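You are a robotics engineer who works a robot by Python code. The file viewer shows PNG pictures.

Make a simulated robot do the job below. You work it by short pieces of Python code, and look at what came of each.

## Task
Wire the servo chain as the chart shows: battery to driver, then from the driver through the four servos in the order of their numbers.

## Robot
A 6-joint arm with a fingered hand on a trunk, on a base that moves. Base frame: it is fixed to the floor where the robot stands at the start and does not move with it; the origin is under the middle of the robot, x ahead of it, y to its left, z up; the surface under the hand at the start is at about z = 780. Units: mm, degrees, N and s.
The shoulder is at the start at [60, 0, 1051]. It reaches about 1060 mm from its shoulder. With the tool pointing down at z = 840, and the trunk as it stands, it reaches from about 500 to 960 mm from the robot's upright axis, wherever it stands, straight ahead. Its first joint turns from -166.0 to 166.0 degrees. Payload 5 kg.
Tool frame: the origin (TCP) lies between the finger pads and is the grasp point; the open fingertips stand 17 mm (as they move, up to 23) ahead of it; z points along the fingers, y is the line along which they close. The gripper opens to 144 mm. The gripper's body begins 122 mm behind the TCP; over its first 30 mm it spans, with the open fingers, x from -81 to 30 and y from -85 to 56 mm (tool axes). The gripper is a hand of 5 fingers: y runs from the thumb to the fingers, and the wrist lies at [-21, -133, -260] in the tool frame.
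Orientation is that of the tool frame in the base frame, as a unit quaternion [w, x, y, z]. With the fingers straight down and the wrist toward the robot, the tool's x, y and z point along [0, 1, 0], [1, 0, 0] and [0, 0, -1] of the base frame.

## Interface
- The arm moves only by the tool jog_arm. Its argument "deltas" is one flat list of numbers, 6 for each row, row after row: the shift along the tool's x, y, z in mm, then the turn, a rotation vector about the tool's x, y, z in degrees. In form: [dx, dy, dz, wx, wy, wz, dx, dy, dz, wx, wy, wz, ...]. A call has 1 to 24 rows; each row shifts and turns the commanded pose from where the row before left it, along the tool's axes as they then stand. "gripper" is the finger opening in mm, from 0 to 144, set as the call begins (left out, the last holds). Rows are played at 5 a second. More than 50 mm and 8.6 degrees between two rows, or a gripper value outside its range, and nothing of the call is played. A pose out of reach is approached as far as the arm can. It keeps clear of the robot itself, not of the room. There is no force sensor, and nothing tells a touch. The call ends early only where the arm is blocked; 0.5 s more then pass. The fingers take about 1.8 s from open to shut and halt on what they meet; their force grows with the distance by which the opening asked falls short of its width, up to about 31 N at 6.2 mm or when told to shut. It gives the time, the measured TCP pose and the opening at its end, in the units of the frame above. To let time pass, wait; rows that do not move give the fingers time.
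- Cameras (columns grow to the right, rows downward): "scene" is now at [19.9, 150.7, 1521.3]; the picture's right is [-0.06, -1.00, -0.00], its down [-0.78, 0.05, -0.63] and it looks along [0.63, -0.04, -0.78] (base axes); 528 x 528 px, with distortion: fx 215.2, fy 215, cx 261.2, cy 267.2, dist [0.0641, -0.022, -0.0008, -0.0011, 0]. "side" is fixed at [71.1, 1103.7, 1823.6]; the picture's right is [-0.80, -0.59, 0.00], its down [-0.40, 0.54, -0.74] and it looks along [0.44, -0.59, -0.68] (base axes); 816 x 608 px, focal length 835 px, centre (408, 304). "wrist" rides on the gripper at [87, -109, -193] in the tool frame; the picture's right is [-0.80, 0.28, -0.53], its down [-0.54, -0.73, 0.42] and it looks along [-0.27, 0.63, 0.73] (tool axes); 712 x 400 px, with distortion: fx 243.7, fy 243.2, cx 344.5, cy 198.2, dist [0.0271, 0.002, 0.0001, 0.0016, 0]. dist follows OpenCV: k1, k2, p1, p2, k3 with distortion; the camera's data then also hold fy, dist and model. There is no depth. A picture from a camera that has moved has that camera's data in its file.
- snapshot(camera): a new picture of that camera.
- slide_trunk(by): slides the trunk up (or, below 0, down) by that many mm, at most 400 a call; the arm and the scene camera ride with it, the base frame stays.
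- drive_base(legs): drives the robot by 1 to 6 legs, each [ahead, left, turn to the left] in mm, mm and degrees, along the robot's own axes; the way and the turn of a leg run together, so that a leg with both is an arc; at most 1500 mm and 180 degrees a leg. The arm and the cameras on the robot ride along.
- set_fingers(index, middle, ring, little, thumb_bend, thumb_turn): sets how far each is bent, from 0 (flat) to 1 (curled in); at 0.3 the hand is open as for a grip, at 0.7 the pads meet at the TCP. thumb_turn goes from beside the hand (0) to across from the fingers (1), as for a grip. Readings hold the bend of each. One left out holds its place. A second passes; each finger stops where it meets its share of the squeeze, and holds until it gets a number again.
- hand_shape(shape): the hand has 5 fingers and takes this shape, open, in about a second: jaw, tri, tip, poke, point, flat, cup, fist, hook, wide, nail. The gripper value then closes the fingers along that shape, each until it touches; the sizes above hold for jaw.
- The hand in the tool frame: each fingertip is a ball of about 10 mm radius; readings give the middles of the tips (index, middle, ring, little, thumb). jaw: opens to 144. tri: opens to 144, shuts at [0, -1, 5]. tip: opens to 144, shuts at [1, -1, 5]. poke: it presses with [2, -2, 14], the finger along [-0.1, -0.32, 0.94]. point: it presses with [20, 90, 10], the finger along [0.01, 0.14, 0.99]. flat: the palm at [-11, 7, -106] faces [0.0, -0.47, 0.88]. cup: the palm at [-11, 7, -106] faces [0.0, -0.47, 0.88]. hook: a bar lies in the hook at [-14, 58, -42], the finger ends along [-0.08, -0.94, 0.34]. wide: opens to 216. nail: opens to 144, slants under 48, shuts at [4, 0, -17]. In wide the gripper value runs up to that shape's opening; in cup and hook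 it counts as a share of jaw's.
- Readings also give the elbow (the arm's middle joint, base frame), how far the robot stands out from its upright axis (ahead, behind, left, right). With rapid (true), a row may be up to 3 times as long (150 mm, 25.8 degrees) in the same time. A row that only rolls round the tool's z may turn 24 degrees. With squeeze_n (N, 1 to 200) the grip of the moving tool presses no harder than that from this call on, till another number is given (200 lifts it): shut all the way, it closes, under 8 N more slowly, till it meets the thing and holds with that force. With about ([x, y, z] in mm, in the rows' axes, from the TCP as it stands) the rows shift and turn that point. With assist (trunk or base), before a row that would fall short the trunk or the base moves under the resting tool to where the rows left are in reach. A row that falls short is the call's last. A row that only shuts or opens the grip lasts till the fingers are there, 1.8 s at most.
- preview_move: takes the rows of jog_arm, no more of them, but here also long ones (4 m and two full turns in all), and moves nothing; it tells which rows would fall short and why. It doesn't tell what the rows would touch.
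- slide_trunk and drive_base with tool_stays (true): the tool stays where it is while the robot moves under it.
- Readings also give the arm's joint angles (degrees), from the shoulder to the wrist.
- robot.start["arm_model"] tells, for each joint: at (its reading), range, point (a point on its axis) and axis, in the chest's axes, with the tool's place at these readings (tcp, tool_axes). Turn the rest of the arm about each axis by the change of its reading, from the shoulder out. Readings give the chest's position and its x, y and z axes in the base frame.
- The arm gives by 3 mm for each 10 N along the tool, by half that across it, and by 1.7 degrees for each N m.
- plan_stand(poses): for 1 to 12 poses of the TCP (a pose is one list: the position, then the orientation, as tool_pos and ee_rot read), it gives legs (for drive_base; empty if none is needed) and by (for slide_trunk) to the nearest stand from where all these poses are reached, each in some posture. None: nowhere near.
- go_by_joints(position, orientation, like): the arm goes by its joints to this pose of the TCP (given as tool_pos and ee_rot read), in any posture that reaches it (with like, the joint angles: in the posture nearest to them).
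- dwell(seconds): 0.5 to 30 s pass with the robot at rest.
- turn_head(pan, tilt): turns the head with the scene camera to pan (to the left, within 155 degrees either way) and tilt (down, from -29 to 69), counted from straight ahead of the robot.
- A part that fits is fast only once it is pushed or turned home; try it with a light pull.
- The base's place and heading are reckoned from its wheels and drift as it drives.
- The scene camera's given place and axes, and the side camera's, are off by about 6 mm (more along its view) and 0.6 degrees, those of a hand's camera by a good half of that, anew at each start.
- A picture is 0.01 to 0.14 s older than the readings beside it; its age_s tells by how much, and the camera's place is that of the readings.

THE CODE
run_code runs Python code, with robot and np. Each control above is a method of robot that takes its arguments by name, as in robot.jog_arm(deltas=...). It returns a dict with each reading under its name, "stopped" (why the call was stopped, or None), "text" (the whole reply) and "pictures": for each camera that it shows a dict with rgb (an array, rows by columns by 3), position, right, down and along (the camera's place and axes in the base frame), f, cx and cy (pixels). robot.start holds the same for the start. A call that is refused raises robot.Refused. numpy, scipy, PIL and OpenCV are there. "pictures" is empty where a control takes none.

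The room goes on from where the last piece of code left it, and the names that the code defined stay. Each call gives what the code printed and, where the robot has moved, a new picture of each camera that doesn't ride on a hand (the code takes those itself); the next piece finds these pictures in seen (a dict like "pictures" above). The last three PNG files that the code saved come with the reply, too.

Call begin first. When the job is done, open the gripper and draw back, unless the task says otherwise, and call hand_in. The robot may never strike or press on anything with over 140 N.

Request:
begin()

```text
The code runs in /workdir/runs/start0.
t: 0.0
tool_pos: [464.2, -232.6, 1061.9]
ee_rot: [-0.001, 0.707, 0.707, 0.0]
finger_gap: 143.9
shape: jaw
bend: [0.3, 0.3, 0.3, 0.3, 0.3, 0.97]
fingertips: [[8.7, 80.7, 4.4], [-16.5, 82.6, 5.7], [-39.4, 82.8, -0.1], [-60.7, 79.8, -26.2], [0.2, -83.0, 2.9]]
joint angles: [43.2, -11.7, 0.0, 118.7, 17.5, 57.5, -75.0]
elbow: [36.4, 25.7, 1405.4]
trunk travel left (down, up): [-460.0, 130.0]
robot x, y, heading: [-0.8, 5.3, -0.1]
stands out: [571.0, 319.0, 319.0, 321.0]
chest position: [0.0, 1.8, 1050.6]
chest axes: [[1.0, 0.0, -0.0003], [0.0, 1.0, 0.0001], [0.0003, -0.0001, 1.0]]
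head pan, tilt: [-3.6, 51.1]
at 0 s; pictures: scene, side
```

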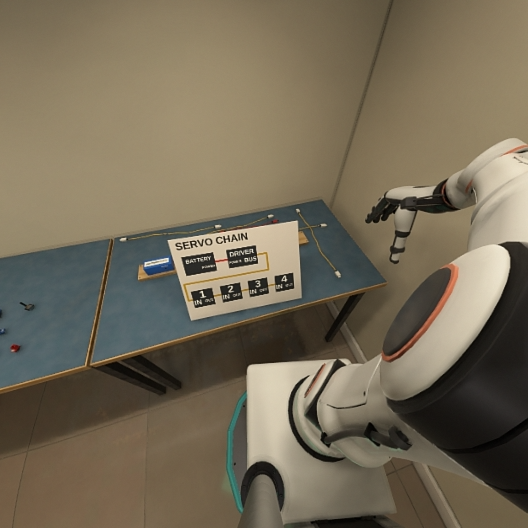

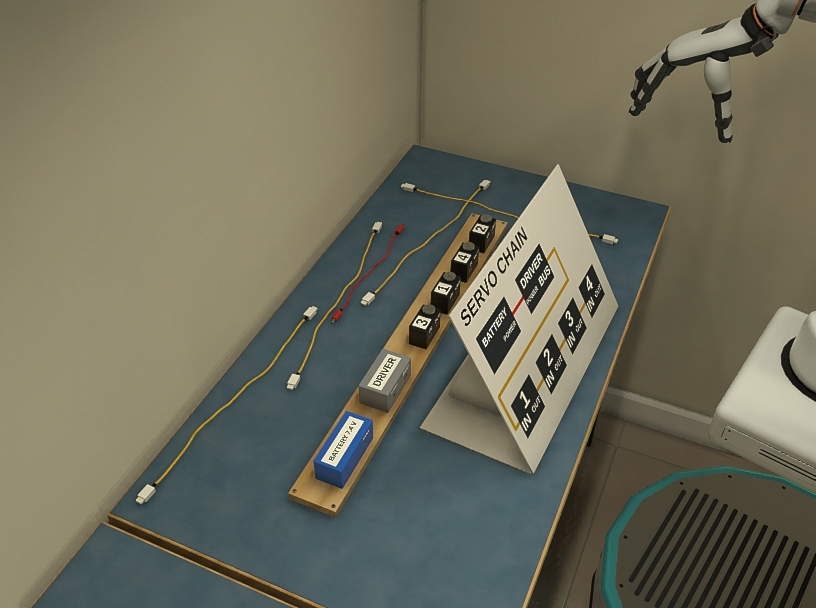

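```python
import numpy as np, cv2
from PIL import Image
print(robot.start.keys())
for k,v in robot.start.items():
    if k!='pictures': print(k, v)
for c,p in robot.start['pictures'].items():
    print(c,{k:v for k,v in p.items() if k!='rgb'})
def save(p,name,box=None,s=1):
    im=Image.fromarray(p['rgb'] if isinstance(p,dict) else p)
    if box: im=im.crop(box)
    if s!=1: im=im.resize((int(im.width*s),int(im.height*s)),Image.BICUBIC)
    im.save(name)
P=robot.start['pictures']
save(P['side'],'a.png',(250,140,650,540),3)
save(P['scene'],'b.png',(100,170,400,370),4)
w=robot.snapshot(camera='wrist')
print(w.keys())
save(w['pictures']['wrist'],'c.png',None,2)
```

```text
dict_keys(['stopped', 'text', 't', 'tool_pos', 'ee_rot', 'finger_gap', 'shape', 'bend', 'fingertips', 'joint angles', 'elbow', 'trunk travel left (down, up)', 'robot x, y, heading', 'stands out', 'chest position', 'chest axes', 'head pan, tilt', 'pictures', 'arm_model'])
stopped None
text t: 0.0
tool_pos: [464.2, -232.6, 1061.9]
ee_rot: [-0.001, 0.707, 0.707, 0.0]
finger_gap: 143.9
shape: jaw
bend: [0.3, 0.3, 0.3, 0.3, 0.3, 0.97]
fingertips: [[8.7, 80.7, 4.4], [-16.5, 82.6, 5.7], [-39.4, 82.8, -0.1], [-60.7, 79.8, -26.2], [0.2, -83.0, 2.9]]
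joint angles: [43.2, -11.7, 0.0, 118.7, 17.5, 57.5, -75.0]
elbow: [36.4, 25.7, 1405.4]
trunk travel left (down, up): [-460.0, 130.0]
robot x, y, heading: [-0.8, 5.3, -0.1]
stands out: [571.0, 319.0, 319.0, 321.0]
chest position: [0.0, 1.8, 1050.6]
chest axes: [[1.0, 0.0, -0.0003], [0.0, 1.0, 0.0001], [0.0003, -0.0001, 1.0]]
head pan, tilt: [-3.6, 51.1]
t 0.0
tool_pos [464.2, -232.6, 1061.9]
ee_rot [-0.001, 0.707, 0.707, 0.0]
finger_gap 143.9
shape jaw
bend [0.3, 0.3, 0.3, 0.3, 0.3, 0.97]
fingertips [[8.7, 80.7, 4.4], [-16.5, 82.6, 5.7], [-39.4, 82.8, -0.1], [-60.7, 79.8, -26.2], [0.2, -83.0, 2.9]]
joint angles [43.2, -11.7, 0.0, 118.7, 17.5, 57.5, -75.0]
elbow [36.4, 25.7, 1405.4]
trunk travel left (down, up) [-460.0, 130.0]
robot x, y, heading [-0.8, 5.3, -0.1]
stands out [571.0, 319.0, 319.0, 321.0]
chest position [0.0, 1.8, 1050.6]
chest axes [[1.0, 0.0, -0.0003], [0.0, 1.0, 0.0001], [0.0003, -0.0001, 1.0]]
head pan, tilt [-3.6, 51.1]
arm_model {'at': [43.17, -11.71, 0.0, 118.65, 17.52, 57.52, -75.04], 'range': [[-164.0, 164.0], [-84.0, 118.0], [0.0, 0.0], [2.0, 147.0], [-164.0, 164.0], [-164.0, 164.0], [-172.0, 172.0]], 'point': [[59.7, 0.1, -171.4], [59.7, 0.1, 0.3], [43.9, 14.9, 104.2], [35.2, 23.0, 354.6], [135.1, -70.7, 353.8], [329.8, -253.3, 272.6], [371.9, -253.3, 216.7]], 'axis': [[0.0003, -0.0001, -1.0], [0.6841, 0.7294, 0.0001], [0.0, 0.0, 0.0], [0.6841, 0.7294, 0.0001], [0.6978, -0.6545, -0.2911], [0.9693, 0.223, 0.1039], [0.6018, -0.0006, -0.7987]], 'slides': [False, False, False, False, False, False, False], 'tcp': [463.1, -232.1, 12.4], 'tool_axes': [[0.0006, 1.0, -0.0003], [1.0, -0.0006, 0.0], [0.0, -0.0003, -1.0]]}
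scene {'position': array([  19.9,  150.7, 1521.3]), 'right': array([-6.210e-02, -9.981e-01, -1.000e-04]), 'down': array([-0.7773,  0.0485, -0.6272]), 'along': array([ 0.626 , -0.0389, -0.7789]), 'f': 215.2, 'cx': 261.2, 'cy': 267.2, 'fy': 215.0, 'dist': array([ 0.0641, -0.022 , -0.0008, -0.0011,  0.    ]), 'model': 'radial', 'age_s': 0.039}
wrist {'position': array([ 353.4, -145.8, 1256. ]), 'right': array([ 0.2827, -0.7967,  0.5342]), 'down': array([-0.7262, -0.5416, -0.4234]), 'along': array([ 0.6267, -0.2683, -0.7316]), 'f': 243.7, 'cx': 344.5, 'cy': 198.2, 'fy': 243.2, 'dist': array([0.0271, 0.002 , 0.0001, 0.0016, 0.    ]), 'model': 'radial', 'age_s': 0.028}
side {'position': array([  71.1, 1103.7, 1823.6]), 'right': array([-0.8039, -0.5947,  0.    ]), 'down': array([-0.4026,  0.5441, -0.7361]), 'along': array([ 0.4378, -0.5918, -0.6769]), 'f': 835.2, 'cx': 408.0, 'cy': 304.0, 'age_s': 0.041}
dict_keys(['stopped', 'text', 'taken', 'pictures'])
at 0 s; pictures: a.png, b.png, c.png
```

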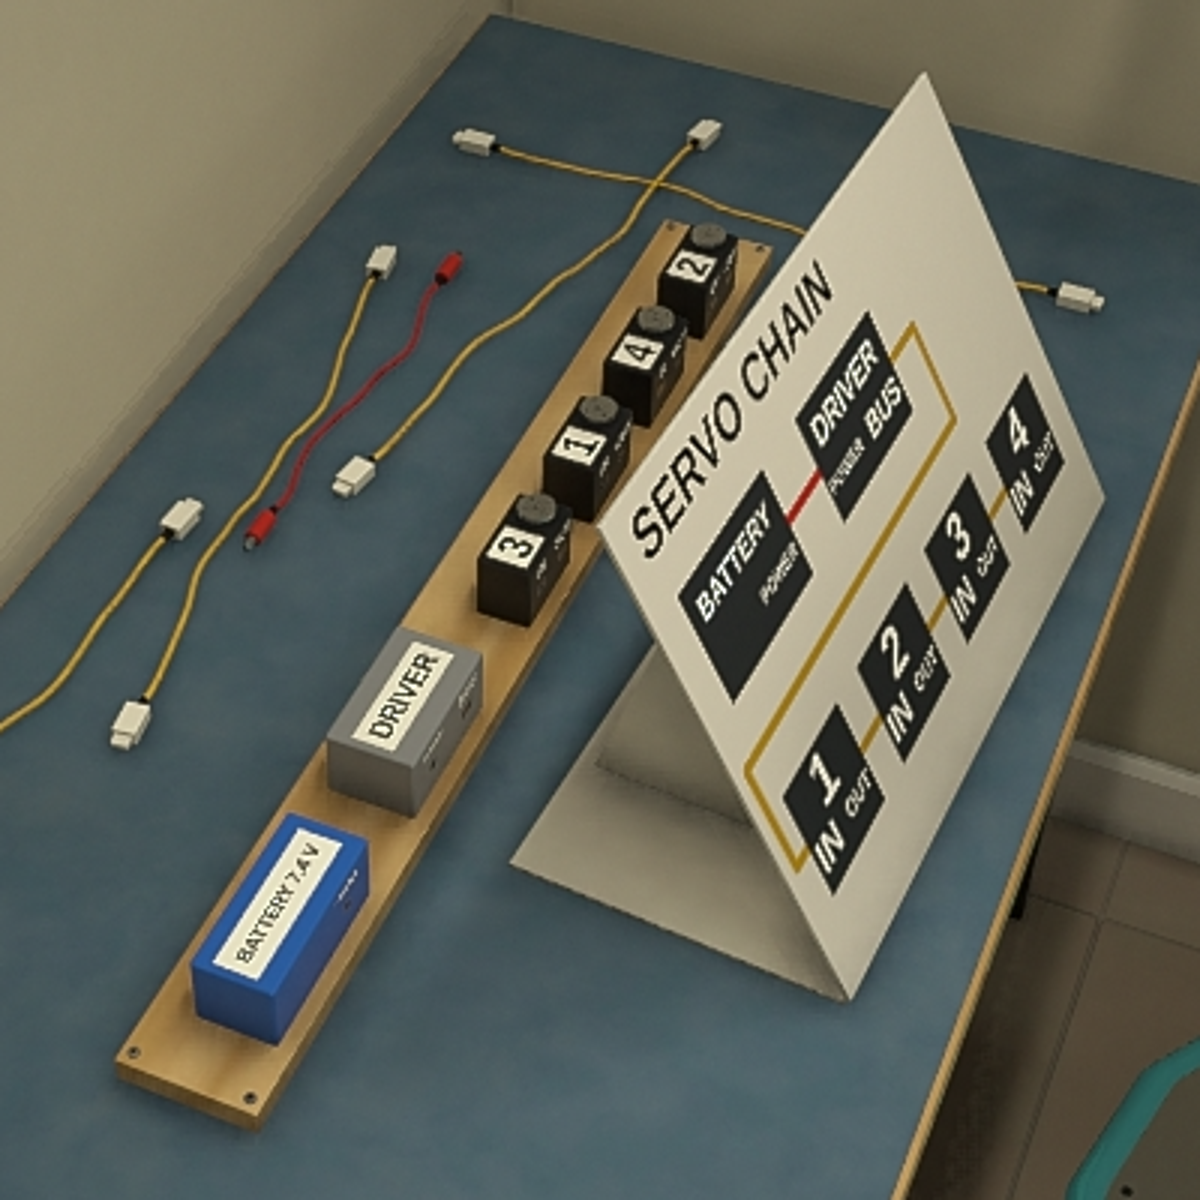

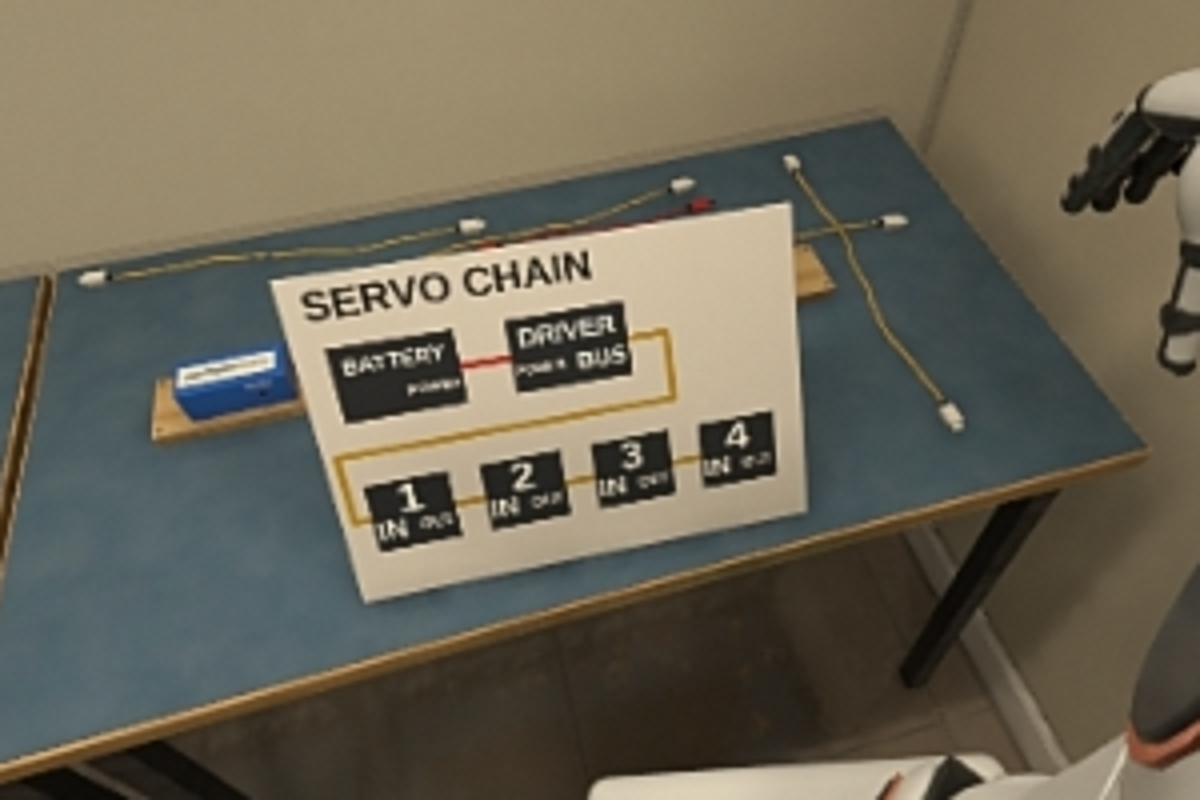

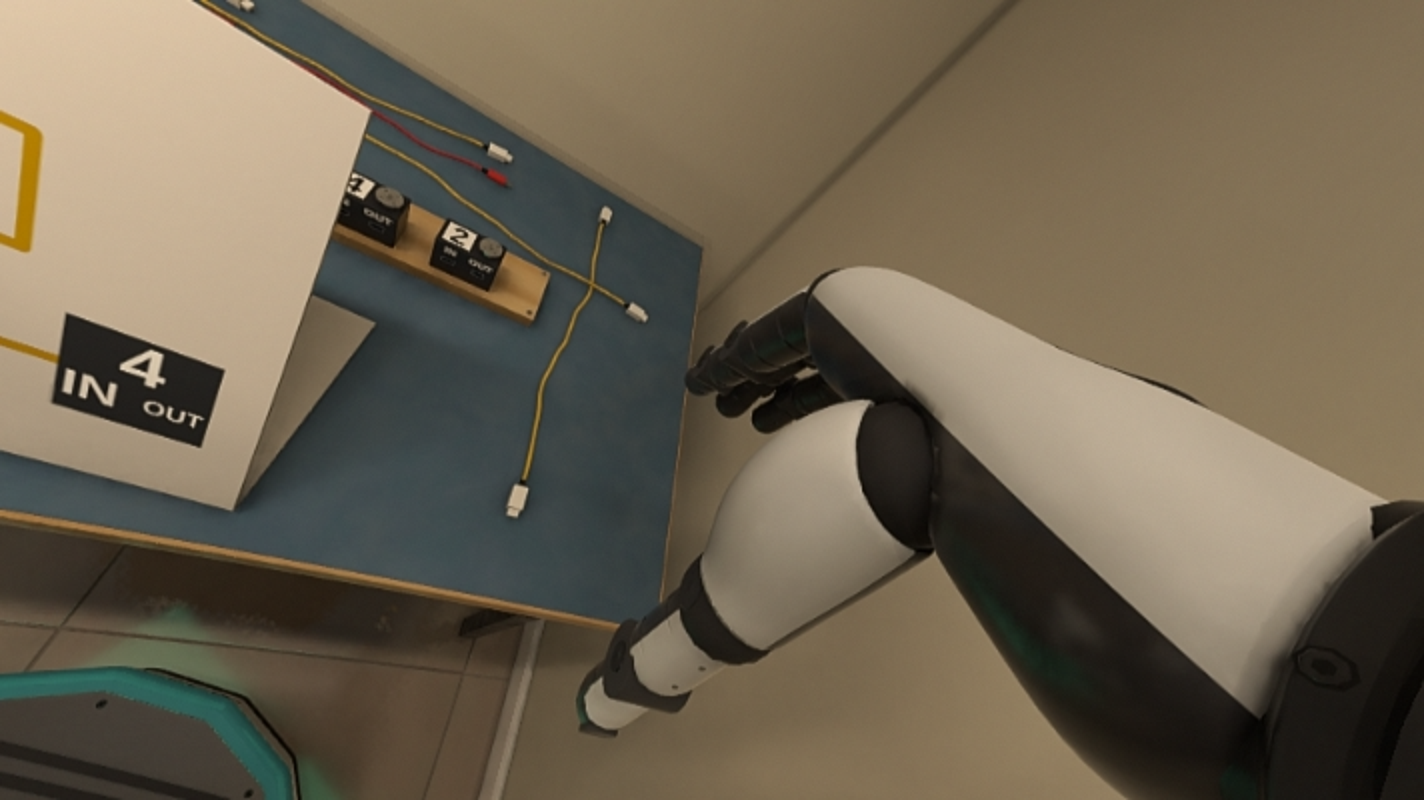

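```python
from scipy.spatial.transform import Rotation as Rot
np.set_printoptions(precision=1,suppress=True,linewidth=150)
def Kd(p):
    K=np.array([[p['f'],0,p['cx']],[0,p.get('fy',p['f']),p['cy']],[0,0,1.]])
    return K,np.array(p.get('dist',np.zeros(5)),float)
def camR(p):
    R=np.array([p['right'],p['down'],p['along']],float).T
    u,s,vt=np.linalg.svd(R); return u@vt
def ray(p,uv):
    K,d=Kd(p)
    n=cv2.undistortPointsIter(np.array([[uv]],float),K,d,None,None,(3,50,1e-9))[0,0]
    v=camR(p)@np.array([n[0],n[1],1.]); return np.array(p['position'],float),v/np.linalg.norm(v)
def onz(p,uv,z):
    o,v=ray(p,uv); return o+v*(z-o[2])/v[2]
def proj(p,X):
    K,d=Kd(p); X=np.atleast_2d(np.array(X,float))
    c=(X-p['position'])@camR(p)
    return cv2.projectPoints(c,np.zeros(3),np.zeros(3),K,d)[0][:,0].squeeze()
def tri(obs):
    A=np.zeros((3,3));b=np.zeros(3);rs=[]
    for p,uv in obs:
        o,v=ray(p,uv);M=np.eye(3)-np.outer(v,v);A+=M;b+=M@o;rs.append((o,M))
    X=np.linalg.solve(A,b)
    return X,np.array([np.linalg.norm(M@(X-o)) for o,M in rs])
S=P['side'];C=P['scene'];W=P['wrist']
sa=lambda x,y:(250+x/3,140+y/3)
sc=lambda x,y:(100+x/4,170+y/4)
print('chart TL',tri([(S,sa(597,525)),(C,sc(271,282))]))
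print('chart TR',tri([(S,sa(924,71)),(C,sc(791,203)),(W,(185.5,55.5))]))
print('chart BL',tri([(S,sa(850,1000)),(C,sc(365,603))]))
print('chart BR',tri([(S,sa(1105,497)),(C,sc(807,511)),(W,(117,255))]))
print('chart back L',onz(S,sa(510,862),780),'back R',onz(W,(188,161),780))
print('table far R',tri([(S,sa(490,15)),(C,sc(886,118)),(W,(351,124))]))
print('table near R',tri([(S,(669,207)),(C,sc(1150,450)),(W,(330,316))]))
print('table far L',tri([(S,(107,514)),(C,sc(55,275))]))
for n,uv in dict(bl=(117,1060),br=(258,1118),tl=(668,220),tr=(772,245)).items(): print(n,onz(S,sa(*uv),792))
for n,uv in dict(A1=(146,493),A2=(310,313),B1=(293,381),B2=(377,228),R1=(337,315),R2=(400,229),C1=(368,298),C2=(485,185),D1=(408,187),D2=(609,239)).items(): print(n,onz(S,uv,785))
for n,uv in dict(bat=(280,995),bat2=(368,840),drv=(415,768),drv2=(483,650),s3=(530,575),s1=(597,478),s4=(650,385),s2=(703,290)).items(): print(n,onz(S,sa(*uv),830))
```

```text
chart TL (array([ 518.5,  408.1, 1048.7]), array([3.5, 3.5]))
chart TR (array([ 577.8,   -5. , 1050.2]), array([2.5, 9.3, 7.2]))
chart BL (array([372.8, 383.2, 784.1]), array([5.3, 5.3]))
chart BR (array([430.4, -27.9, 795.1]), array([ 6.4, 10.6,  6.1]))
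chart back L [558.4 412.9 780. ] back R [616.4   5.8 780. ]
table far R (array([1056.6, -250.4,  789.2]), array([ 4.1, 18.4, 14.6]))
table near R (array([ 484.3, -381.3,  788.6]), array([ 8.1, 12.5,  5.3]))
table far L (array([833.7, 810.8, 777.8]), array([2.3, 2.3]))
bl [634.8 634.6 792. ]
br [558.3 618.9 792. ]
tl [ 795.6 -100.6  792. ]
tr [ 723.  -118.8  792. ]
A1 [808.5 756.4 785. ]
A2 [871.5 320.9 785. ]
B1 [784.2 462.6 785. ]
B2 [929.8  49.2 785. ]
R1 [828.7 295.8 785. ]
R2 [890.1  24.  785. ]
C1 [812.1 226.5 785. ]
C2 [ 835.6 -211.2  785. ]
D1 [ 965.7 -105.5  785. ]
D2 [ 533.2 -199.2  785. ]
bat [576.2 577.8 830. ]
bat2 [601.5 477.5 830. ]
drv [611.7 424.9 830. ]
drv2 [633.7 335.  830. ]
s3 [647.  271.9 830. ]
s1 [662.7 182.1 830. ]
s4 [684.6  92.6 830. ]
s2 [709.5  -6.5 830. ]
at 0 s; pictures: none, as the robot has not moved
```

```python
import time
AM=robot.start['arm_model']
ST={'r':robot.start}
def upd(r):
    if 'tool_pos' in r: ST['r']=r
    if r.get('stopped'): print('STOPPED:',r['stopped'])
    return r
def q2R(q): return Rot.from_quat([q[1],q[2],q[3],q[0]]).as_matrix()
def R2q(R):
    q=Rot.from_matrix(R).as_quat(); return [float(q[3]),float(q[0]),float(q[1]),float(q[2])]
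def pose():
    r=ST['r']; return np.array(r['tool_pos'],float),q2R(r['ee_rot'])
def fk(q,full=False):
    R=np.eye(3);t=np.zeros(3);pts=[]
    for i in range(7):
        a=np.array(AM['axis'][i]);p=np.array(AM['point'][i])
        pts.append(R@p+t)
        if np.linalg.norm(a)<.5: continue
        Ri=Rot.from_rotvec(a/np.linalg.norm(a)*np.radians(q[i]-AM['at'][i])).as_matrix()
        t=t+R@(p-Ri@p);R=R@Ri
    T=R@np.array(AM['tcp'])+t;Rt=R@np.array(AM['tool_axes']).T
    return (T,Rt,np.array(pts)) if full else (T,Rt)
def snap(c='wrist'): return robot.snapshot(camera=c)['pictures'][c]
p0,R0=pose()
print(R0)
print((np.array(AM['point'])-AM['tcp'])@np.array(AM['tool_axes']).T)
np.set_printoptions(precision=3)
print(np.array(AM['axis'])@np.array(AM['tool_axes']).T)
np.set_printoptions(precision=1)
ims=[]
for sh,g in (('tip',20),('nail',20),('tri',20)):
    r=upd(robot.hand_shape(shape=sh))
    r=upd(robot.jog_arm(deltas=[0]*6,gripper=g))
    print(sh,r['text'])
    a=snap('wrist')['rgb'];b=snap('side')['rgb'][0:200,566:816]
    ims.append(np.hstack([a,cv2.resize(b,None,fx=2,fy=2,interpolation=cv2.INTER_CUBIC)]))
save(np.vstack(ims),'a.png')
```

```text
[[ 0.  1. -0.]
 [ 1.  0.  0.]
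 [ 0. -0. -1.]]
[[ 232.  -403.5  183.7]
 [ 232.  -403.5   12. ]
 [ 246.7 -419.3  -91.9]
 [ 254.7 -428.1 -342.3]
 [ 161.1 -328.1 -341.4]
 [ -21.4 -133.3 -260.2]
 [ -21.3  -91.2 -204.3]]
[[ 0.     0.     1.   ]
 [ 0.73   0.684 -0.   ]
 [ 0.     0.     0.   ]
 [ 0.73   0.684 -0.   ]
 [-0.654  0.698  0.291]
 [ 0.224  0.969 -0.104]
 [ 0.     0.602  0.799]]
tip t: 3.6
tool_pos: [464.3, -232.7, 1061.8]
ee_rot: [-0.001, 0.707, 0.707, -0.001]
finger_gap: 18.3
shape: tip
bend: [0.64, 0.93, 0.95, 0.96, 0.65, 1.0]
fingertips: [[2.5, 18.4, 5.6], [-12.0, -5.5, -66.7], [-35.1, -10.2, -77.9], [-50.9, -12.4, -87.3], [0.1, -21.3, 4.1]]
joint angles: [43.2, -11.7, 0.0, 118.6, 17.5, 57.5, -75.0]
elbow: [32.9, 23.4, 1404.7]
joints allow a turn about the tool's z of: [260.0, -80.0]
trunk travel left (down, up): [-460.0, 130.0]
robot x, y, heading: [-0.8, 5.3, -0.1]
stands out: [524.0, 319.0, 319.0, 321.0]
chest position: [0.0, 1.8, 1050.6]
chest axes: [[1.0, 0.0, -0.0003], [0.0, 1.0, 0.0001], [0.0003, -0.0001, 1.0]]
head pan, tilt: [-3.6, 51.1]
nail t: 7.2
tool_pos: [464.3, -232.7, 1061.8]
ee_rot: [-0.001, 0.707, 0.707, -0.001]
finger_gap: 18.8
shape: nail
bend: [0.73, 0.93, 0.95, 0.96, 0.5, 1.0]
fingertips: [[3.7, 18.8, -16.3], [-12.1, -6.1, -68.2], [-34.8, -10.2, -78.9], [-52.7, -11.8, -87.4], [2.6, -20.5, -18.3]]
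joint angles: [43.2, -11.7, 0.0, 118.6, 17.5, 57.5, -75.0]
elbow: [32.9, 23.4, 1404.7]
joints allow a turn about the tool's z of: [260.0, -80.0]
trunk travel left (down, up): [-460.0, 130.0]
robot x, y, heading: [-0.8, 5.3, -0.1]
stands out: [543.0, 319.0, 319.0, 321.0]
chest position: [0.0, 1.8, 1050.6]
chest axes: [[1.0, 0.0, -0.0003], [0.0, 1.0, 0.0001], [0.0003, -0.0001, 1.0]]
head pan, tilt: [-3.6, 51.1]
tri t: 10.9
tool_pos: [464.3, -232.7, 1061.8]
ee_rot: [-0.001, 0.707, 0.707, -0.001]
finger_gap: 17.1
shape: tri
bend: [0.64, 0.64, 0.95, 0.96, 0.65, 1.0]
fingertips: [[12.6, 19.2, 5.8], [-13.0, 20.5, 6.0], [-34.8, -10.2, -78.9], [-52.7, -11.8, -87.4], [-0.5, -21.5, 5.4]]
joint angles: [43.2, -11.7, 0.0, 118.6, 17.5, 57.5, -75.0]
elbow: [32.9, 23.4, 1404.7]
joints allow a turn about the tool's z of: [260.0, -80.0]
trunk travel left (down, up): [-460.0, 130.0]
robot x, y, heading: [-0.8, 5.3, -0.1]
stands out: [540.0, 319.0, 319.0, 321.0]
chest position: [0.0, 1.8, 1050.6]
chest axes: [[1.0, 0.0, -0.0003], [0.0, 1.0, 0.0001], [0.0003, -0.0001, 1.0]]
head pan, tilt: [-3.6, 51.1]
at 11 s; pictures: scene, side, a.png
```

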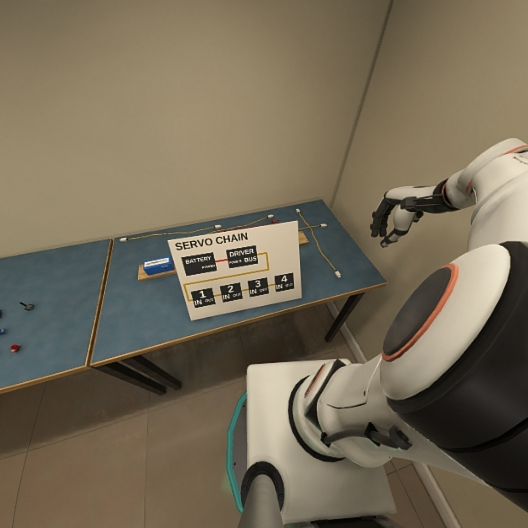

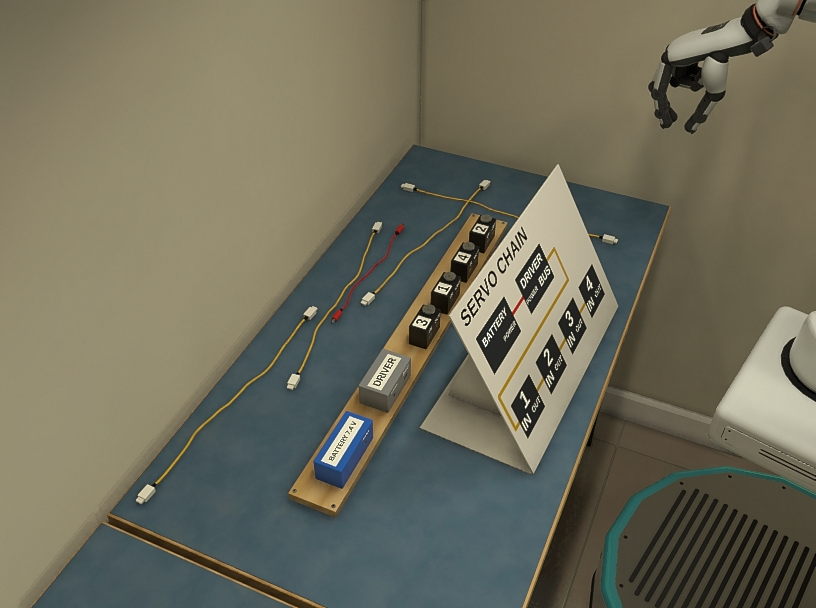

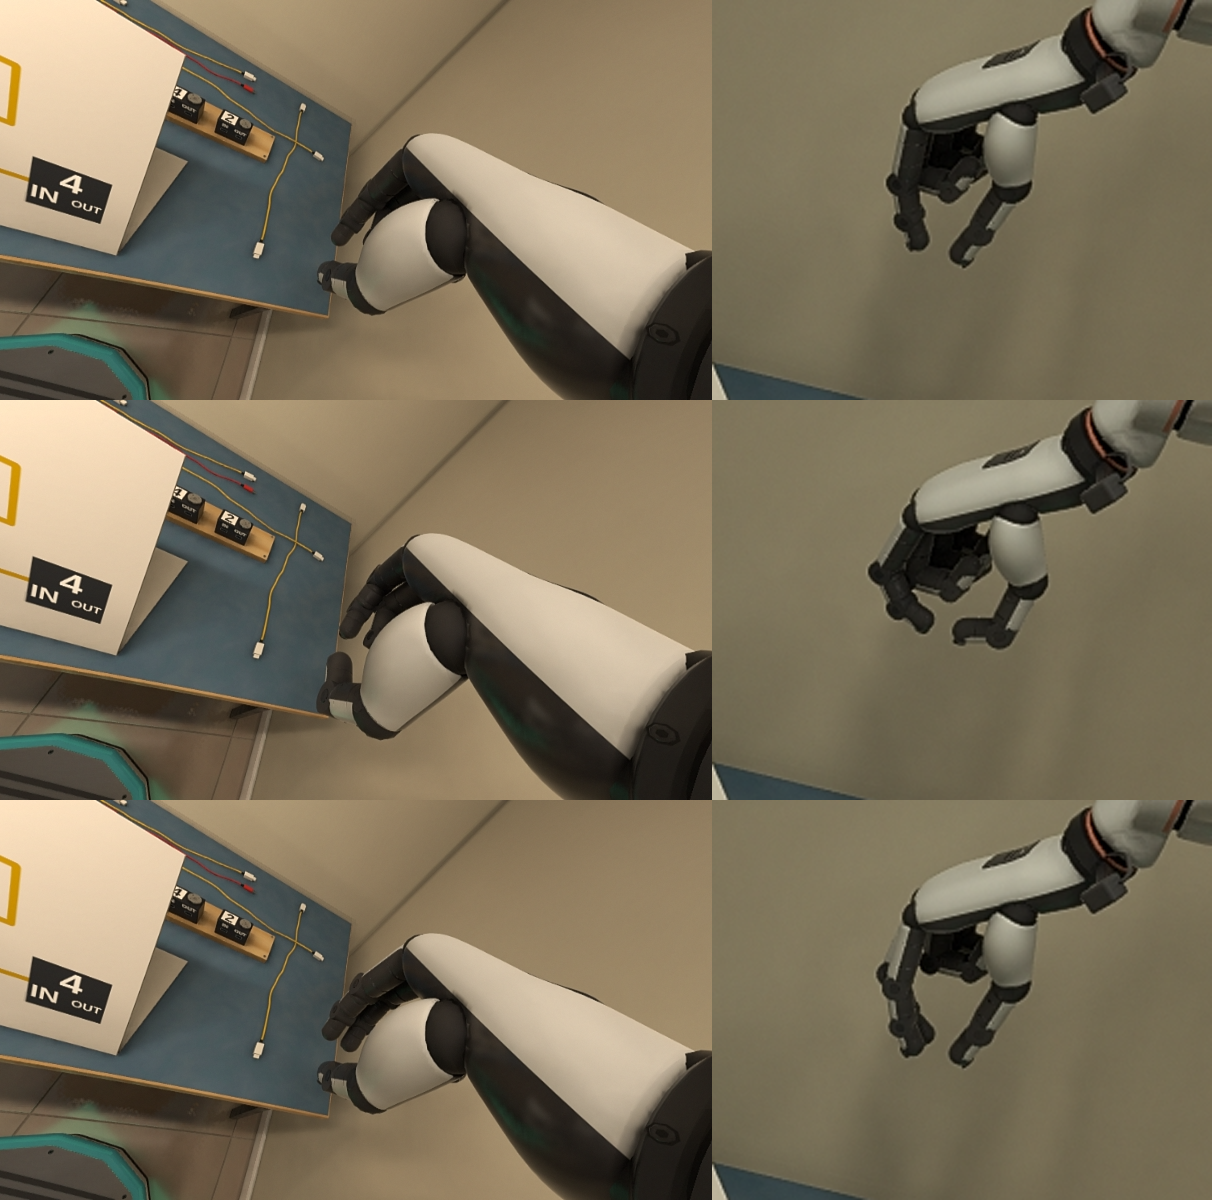

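```python
def rows_between(p0,R0,p1,R1,step=40,astep=7):
    rv=Rot.from_matrix(R0.T@R1).as_rotvec()
    n=int(max(1,np.ceil(np.linalg.norm(p1-p0)/step),np.ceil(np.degrees(np.linalg.norm(rv))/astep)))
    rows=[];R=R0
    for i in range(n):
        rows.append(list(R.T@(p1-p0)/n)+list(np.degrees(rv)/n))
        R=R@Rot.from_rotvec(rv/n).as_matrix()
    return rows
def play(rows,**kw):
    r=None
    for i in range(0,len(rows),24):
        r=upd(robot.jog_arm(deltas=[float(x) for row in rows[i:i+24] for x in row],**kw))
        if r.get('stopped'): break
    return r
def err(p1,R1):
    p,R=pose(); return p-p1,np.degrees(Rot.from_matrix(R@R1.T).as_rotvec())
def move(p1,R1=None,step=40,astep=7,quiet=False,**kw):
    p,R=pose();p1=np.array(p1,float)
    if R1 is None:R1=R
    r=play(rows_between(p,R,p1,R1,step,astep),**kw)
    e,a=err(p1,R1)
    if not quiet or np.linalg.norm(e)>3: print('at',np.array(r['tool_pos']),'err',e,a,'gap',r['finger_gap'],'q',r['joint angles'])
    return r
def preview(p1,R1):
    p,R=pose();rows=rows_between(p,R,np.array(p1,float),R1,100,15)
    return robot.preview_move(deltas=[float(x) for row in rows for x in row])['text']
def Rz(a): return Rot.from_euler('z',a,degrees=True).as_matrix()
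def Rx(a): return Rot.from_euler('x',a,degrees=True).as_matrix()
def Ry(a): return Rot.from_euler('y',a,degrees=True).as_matrix()
RD=np.array([[0,1,0],[1,0,0],[0,0,-1.]])
def Rdown(yaw): return Rz(yaw)@RD   # yaw = heading of tool y (thumb->finger)
LOG=[]
def shot(tag=''):
    p=snap('wrist');p=dict(p);p['tool']=pose();p['read']={k:v for k,v in ST['r'].items() if k not in('pictures','text')};p['tag']=tag
    LOG.append(p);p['id']=len(LOG)-1;return p
upd(robot.hand_shape(shape='tip'));upd(robot.jog_arm(deltas=[0]*6,gripper=30))
print(preview([560,-200,960],Rdown(0)))
print(preview([640,-130,920],Rdown(45)))
print(preview([660,-100,920],Rdown(102)))
```

```text
every row is in reach
fingertips at the last pose, as now bent (base frame): [[582.0, -200.0, 957.0], [554.0, -212.0, 1029.0], [549.0, -235.0, 1040.0], [547.0, -252.0, 1049.0], [534.0, -200.0, 957.0]]
every row is in reach
fingertips at the last pose, as now bent (base frame): [[656.0, -113.0, 917.0], [644.0, -142.0, 989.0], [657.0, -161.0, 1001.0], [668.0, -175.0, 1010.0], [622.0, -147.0, 918.0]]
every row is in reach
fingertips at the last pose, as now bent (base frame): [[655.0, -77.0, 917.0], [672.0, -102.0, 989.0], [696.0, -102.0, 1001.0], [713.0, -101.0, 1010.0], [665.0, -124.0, 918.0]]
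at 14 s; pictures: scene, side
```

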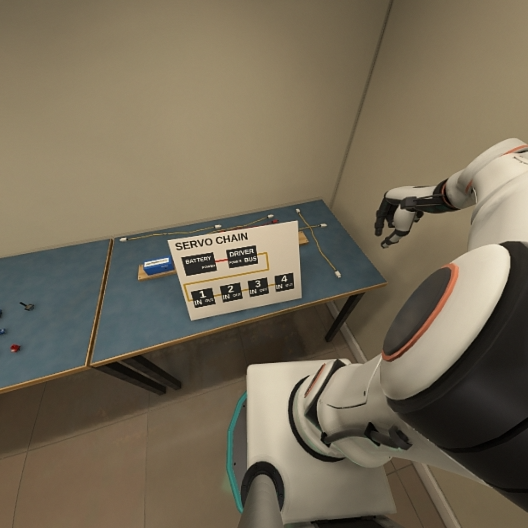

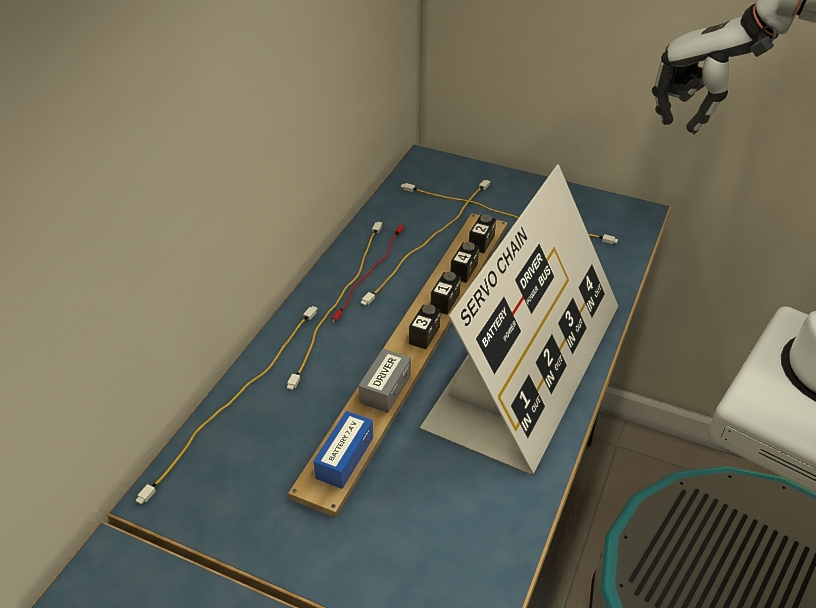

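```python
print('wall base',onz(S,(610,408),0),onz(S,(705,436),0), onz(C,(345,335),0), onz(C,(470,520),0))
move([570,-200,960],Rdown(0))
a=shot('v1')
move([570,-190,850],Rdown(0))
b=shot('v2')
save(a,'a.png',None,2);save(b,'b.png',None,2)
```

```text
wall base [ 529.6 -481.1    0. ] [ 274.1 -545.3   -0. ] [ 582.  -485.9    0. ] [-306.3 -790.6    0. ]
at [ 570.8 -200.1  958.7] err [ 0.8 -0.1 -1.3] [0.  0.2 0. ] gap 29.1 q [30.3, 4.6, 0.0, 116.8, 26.9, 35.8, -66.3]
at [ 571.4 -189.4  852.1] err [1.4 0.6 2.1] [ 0.1 -0.2  0. ] gap 29.1 q [29.4, 13.8, 0.0, 123.2, 56.3, 22.8, -90.5]
at 17 s; pictures: scene, side, a.png, b.png
```

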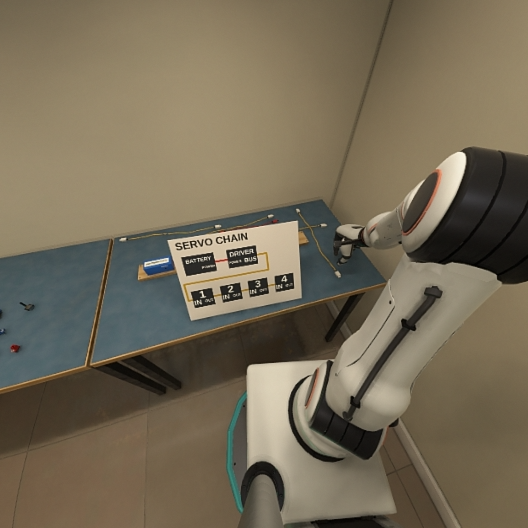

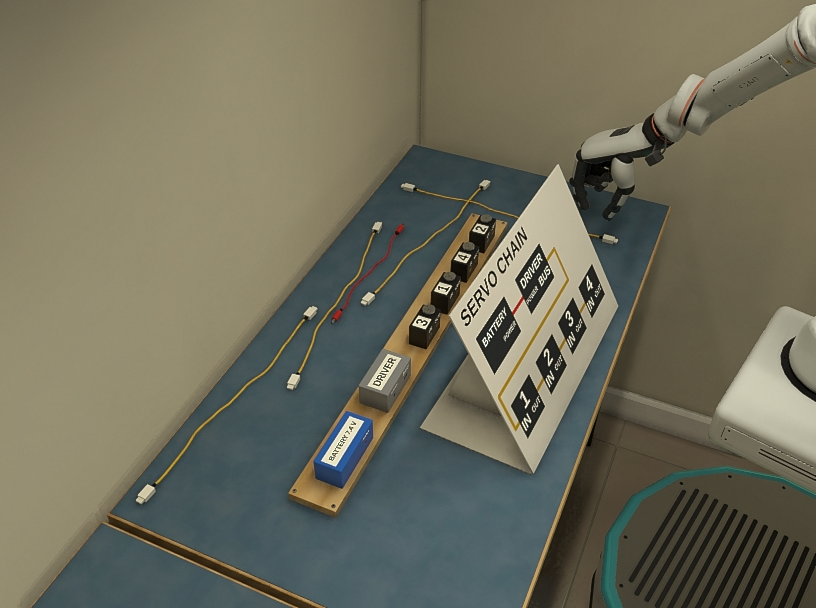

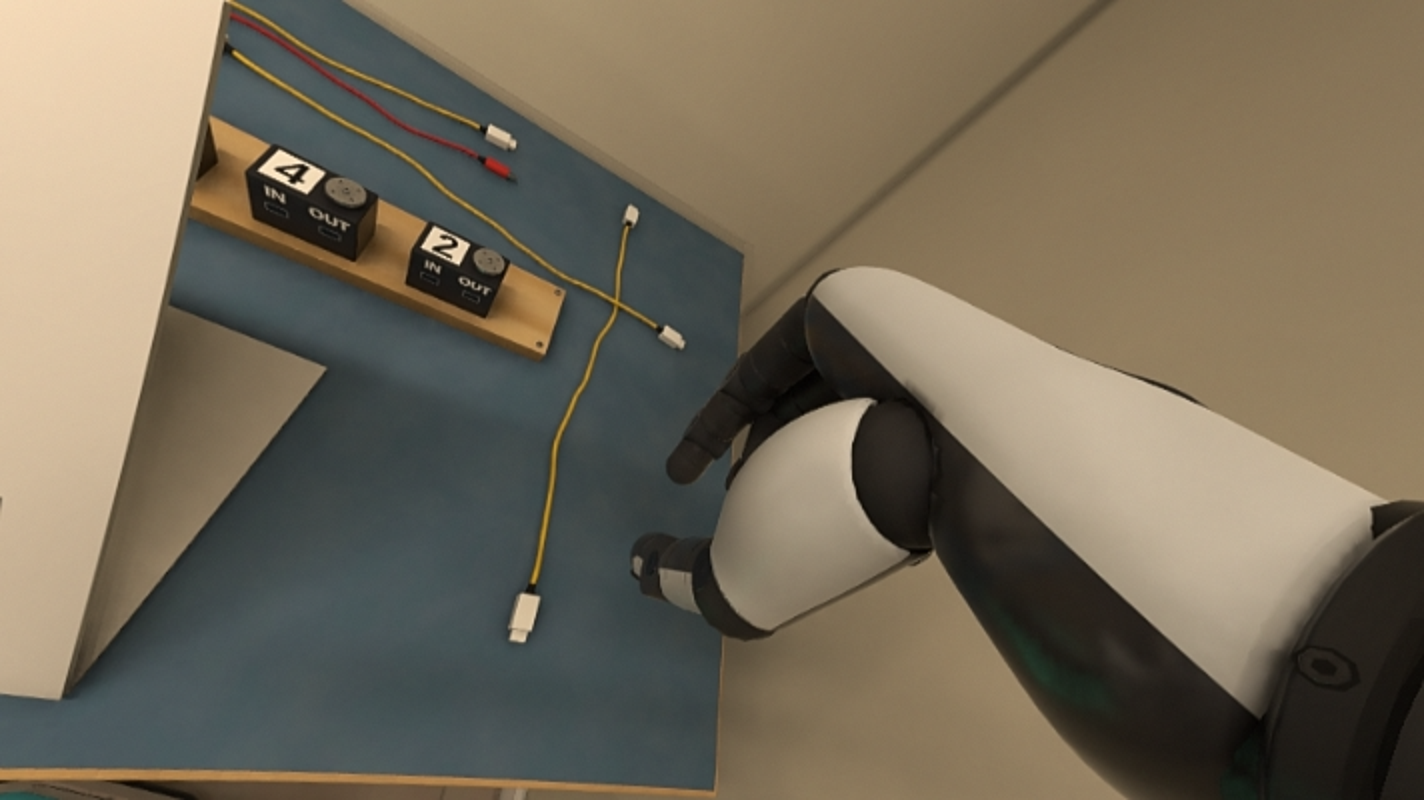

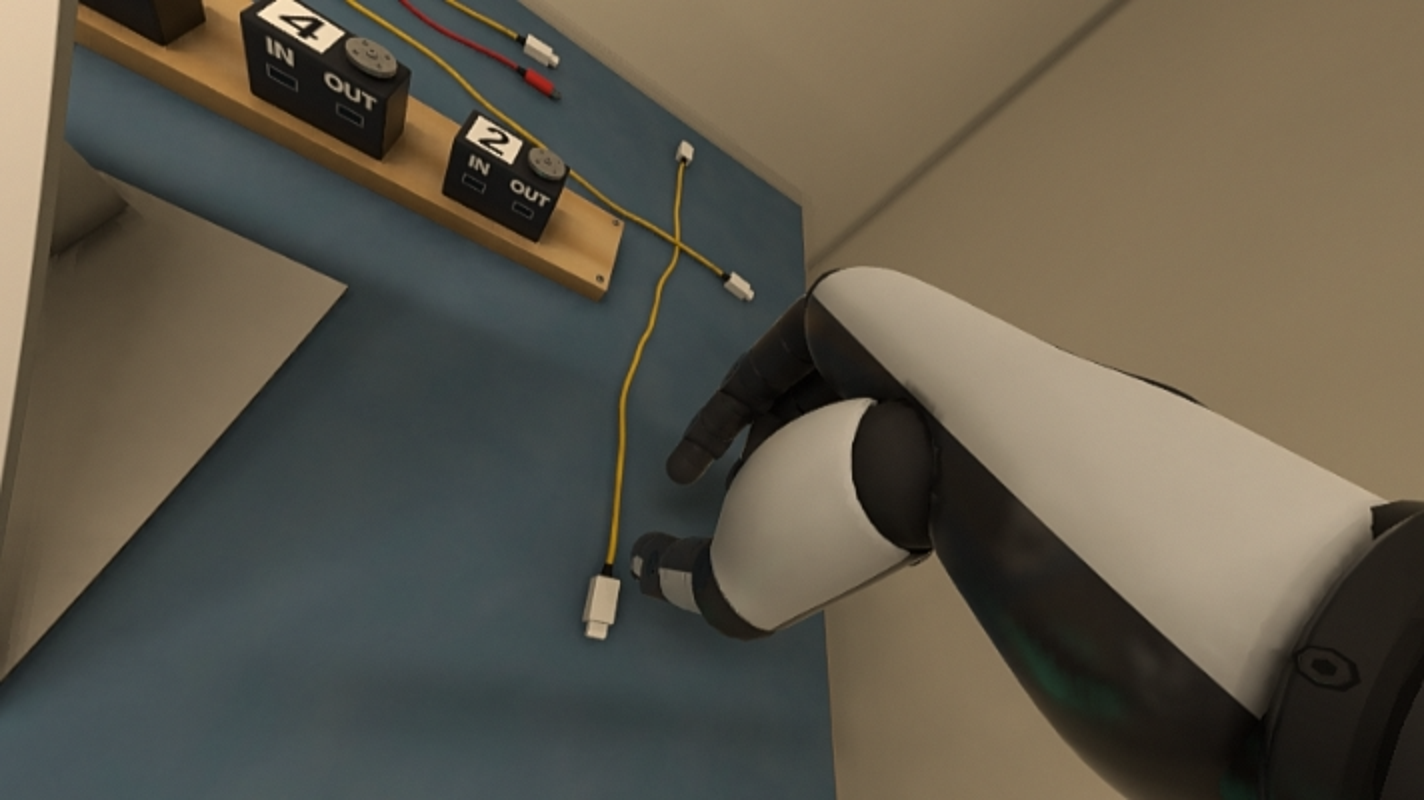

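```python
from PIL import ImageDraw
def zoom(p,box,s=8,gain=1.0,gam=1.0,grid=10,pts=None,lines=None):
    im=p['rgb'] if isinstance(p,dict) else p
    x0,y0,x1,y1=[int(v) for v in box]
    M=np.array([[s,0,-(x0-.5)*s-.5],[0,s,-(y0-.5)*s-.5]])
    o=cv2.warpAffine(im,M,(int((x1-x0)*s),int((y1-y0)*s)),flags=cv2.INTER_CUBIC)
    o=(np.clip((o/255.)**gam*gain,0,1)*255).astype(np.uint8)
    I=Image.fromarray(o);d=ImageDraw.Draw(I)
    T=lambda u,v:((u-x0+.5)*s-.5,(v-y0+.5)*s-.5)
    if grid:
        for x in range((x0//grid+1)*grid,x1,grid):
            X=T(x,0)[0];d.line([(X,0),(X,6)],fill=(0,255,255));d.text((X-8,7),str(x),fill=(0,255,255))
        for y in range((y0//grid+1)*grid,y1,grid):
            Y=T(0,y)[1];d.line([(0,Y),(6,Y)],fill=(0,255,255));d.text((8,Y-5),str(y),fill=(0,255,255))
    if pts is not None:
        for u,v in np.atleast_2d(pts):
            X,Y=T(u,v);d.ellipse([X-2,Y-2,X+2,Y+2],outline=(0,255,0))
    if lines is not None:
        for L in lines:
            d.line([T(*q) for q in L],fill=(0,255,0))
    return np.array(I)
def tile(ims,n=2):
    h=max(i.shape[0] for i in ims);w=max(i.shape[1] for i in ims)
    rows=(len(ims)+n-1)//n;o=np.zeros((rows*(h+4),n*(w+4),3),np.uint8)
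    for k,i in enumerate(ims): o[(k//n)*(h+4):(k//n)*(h+4)+i.shape[0],(k%n)*(w+4):(k%n)*(w+4)+i.shape[1]]=i
    return o
save(zoom(b,(110,0,320,160),6,gam=.7),'a.png')
save(tile([zoom(b,(275,270,325,330),10),zoom(a,(235,280,285,330),10)]),'b.png')
```

```text
at 17 s; pictures: a.png, b.png
```

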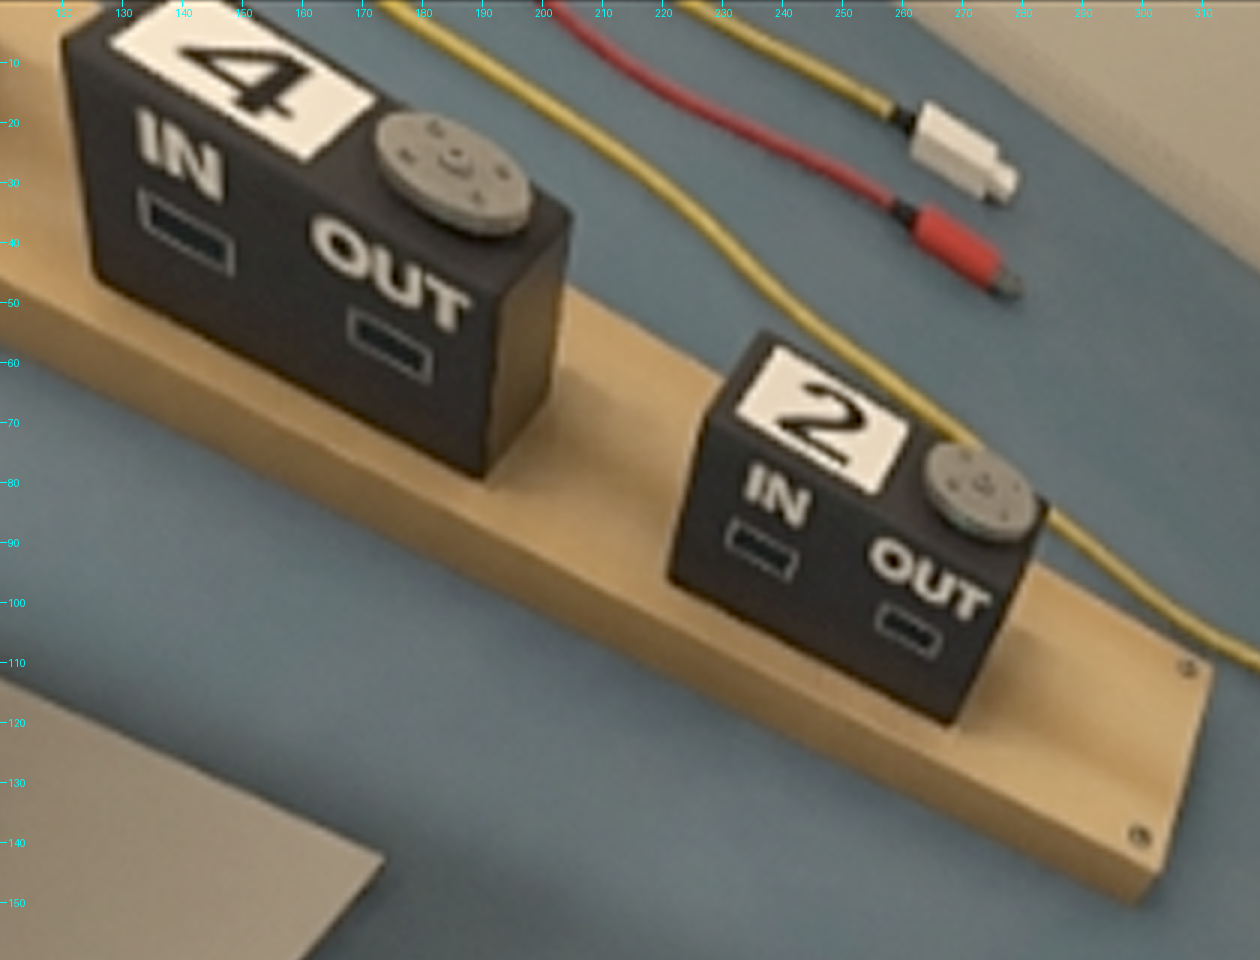

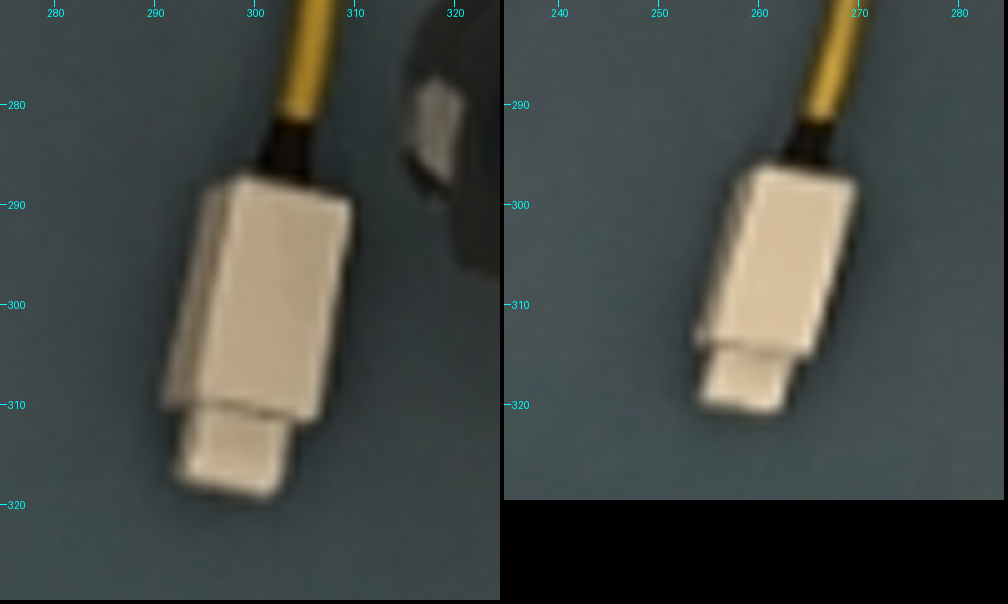

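```python
from scipy.optimize import least_squares
JI=[0,1,3,4,5,6]
def chest():
    r=ST['r'];A=np.array(r['chest axes'],float).T;u,s,vt=np.linalg.svd(A);return np.array(r['chest position'],float),u@vt
def ik(p,R,q0,ch=None):
    cp,cR=ch or chest();pl=cR.T@(p-cp);Rl=cR.T@R
    q=np.array(q0,float)
    def f(x):
        qq=q.copy();qq[JI]=x;T,Rt=fk(qq)
        return np.r_[T-pl,200*Rot.from_matrix(Rt@Rl.T).as_rotvec()]
    lo=np.array([AM['range'][i][0] for i in JI]);hi=np.array([AM['range'][i][1] for i in JI])
    s=least_squares(f,np.clip(q[JI],lo+.01,hi-.01),bounds=(lo,hi),max_nfev=40)
    q[JI]=s.x;return q,np.linalg.norm(s.fun)
# spheres of the hand (tool frame, tip shape)
HS=[((0,22,5),11),((0,-25,4),11),((3,35,-25),13),((8,45,-55),14),((10,42,-90),18),((0,-42,-25),13),((0,-52,-55),16),((0,-55,-85),26),
    ((-15,20,-65),25),((-40,15,-75),28),((-60,10,-85),24),((-20,35,-100),25),((-55,30,-100),25),((5,-10,-130),28),((-45,-10,-130),34),((0,-50,-160),32),((-42,-50,-160),36),((-21,-91,-204),48),((87,-109,-193),26),((55,-109,-200),20)]
def spheres(q,ch=None):
    cp,cR=ch or chest();T,Rt,pts=fk(q,True)
    T=cR@T+cp;Rt=cR@Rt;pts=pts@cR.T+cp
    S_=[(T+Rt@np.array(c),r) for c,r in HS]
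    for (i,j,r0,r1) in ((1,3,75,75),(3,4,70,60),(4,5,58,58),(5,6,58,48)):
        for t in np.linspace(0,1,7): S_.append((pts[i]*(1-t)+pts[j]*t,r0*(1-t)+r1*t))
    return np.array([s[0] for s in S_]),np.array([s[1] for s in S_])
def dist_rect(X,o,e1,e2):
    d=X-o;l1=np.linalg.norm(e1);l2=np.linalg.norm(e2);u=e1/l1;v=e2-(e2@u)*u;l2=np.linalg.norm(v);v/=l2
    a_=np.clip(d@u,0,l1);b_=np.clip(d@v,0,l2)
    return np.linalg.norm(d-np.outer(a_,u)-np.outer(b_,v),axis=1)
ENV=dict(chart=[np.array([372.8,383.2,782]),np.array([58,-413.,0]),np.array([146,24,268.])],
         wallR=(np.array([484.,-470,0]),np.array([-0.218,0.976,0])),wallB=(np.array([1056.,-250,0]),np.array([-0.976,-0.218,0])))
def clear(q,ch=None):
    X,r=spheres(q,ch);o={}
    if ENV.get('chart') is not None:
        d=dist_rect(X,*ENV['chart'])-r;o['chart']=(round(d.min()),int(d.argmin()))
    for k in('wallR','wallB'):
        d=(X-ENV[k][0])@ENV[k][1]-r;o[k]=(round(d.min()),int(d.argmin()))
    return o
def check(path,verbose=True,ch=None,start=None):
    if start is None: p,R=pose();q=np.array(ST['r']['joint angles'],float)
    else: p,R,q=start
    out=[];ok=True
    for p1,R1 in path:
        p1=np.array(p1,float);rv=Rot.from_matrix(R.T@R1).as_rotvec()
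        n=int(max(1,np.ceil(np.linalg.norm(p1-p)/30),np.ceil(np.degrees(np.linalg.norm(rv))/8)));m={};em=0;dq=0
        for i in range(1,n+1):
            q1,e=ik(p+(p1-p)*i/n,R@Rot.from_rotvec(rv*i/n).as_matrix(),q,ch);dq=max(dq,abs(q1-q).max());q=q1;em=max(em,e)
            for k,v in clear(q,ch).items():
                if k not in m or v[0]<m[k][0]:m[k]=v
        p,R=p1,R1
        if verbose:print(p1,'q',q[JI],'ikerr %.1f dq %.0f'%(em,dq),m)
        out.append((q,em,dq,m))
    return out
path=[([650,-200,880],Rdown(20)),([700,-150,880],Rdown(60)),([690,-110,870],Rdown(102)),([690,-40,880],Rdown(102)),([760,-60,900],Rdown(102))]
check(path);
```

```text
[ 650. -200.  880.] q [ 29.4  25.5 100.9  36.7  44.  -95.8] ikerr 0.0 dq 8 {'chart': (113, 18), 'wallR': (131, 40), 'wallB': (323, 11)}
[ 700. -150.  880.] q [  25.    42.3   73.8   18.6   78.6 -125.1] ikerr 0.0 dq 7 {'chart': (139, 18), 'wallR': (95, 40), 'wallB': (240, 12)}
[ 690. -110.  870.] q [  19.2   55.9   51.6   -6.7  114.2 -162.9] ikerr 0.0 dq 7 {'chart': (121, 4), 'wallR': (93, 40), 'wallB': (238, 12)}
[690. -40. 880.] q [  13.8   50.8   59.1   -1.4  107.3 -156.4] ikerr 0.0 dq 3 {'chart': (96, 13), 'wallR': (138, 40), 'wallB': (227, 10)}
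[760. -60. 900.] q [  14.1   75.4   11.8  -15.8  135.  -160.3] ikerr 6.3 dq 22 {'chart': (92, 32), 'wallR': (152, 40), 'wallB': (168, 10)}
at 17 s; pictures: none, as the robot has not moved
```

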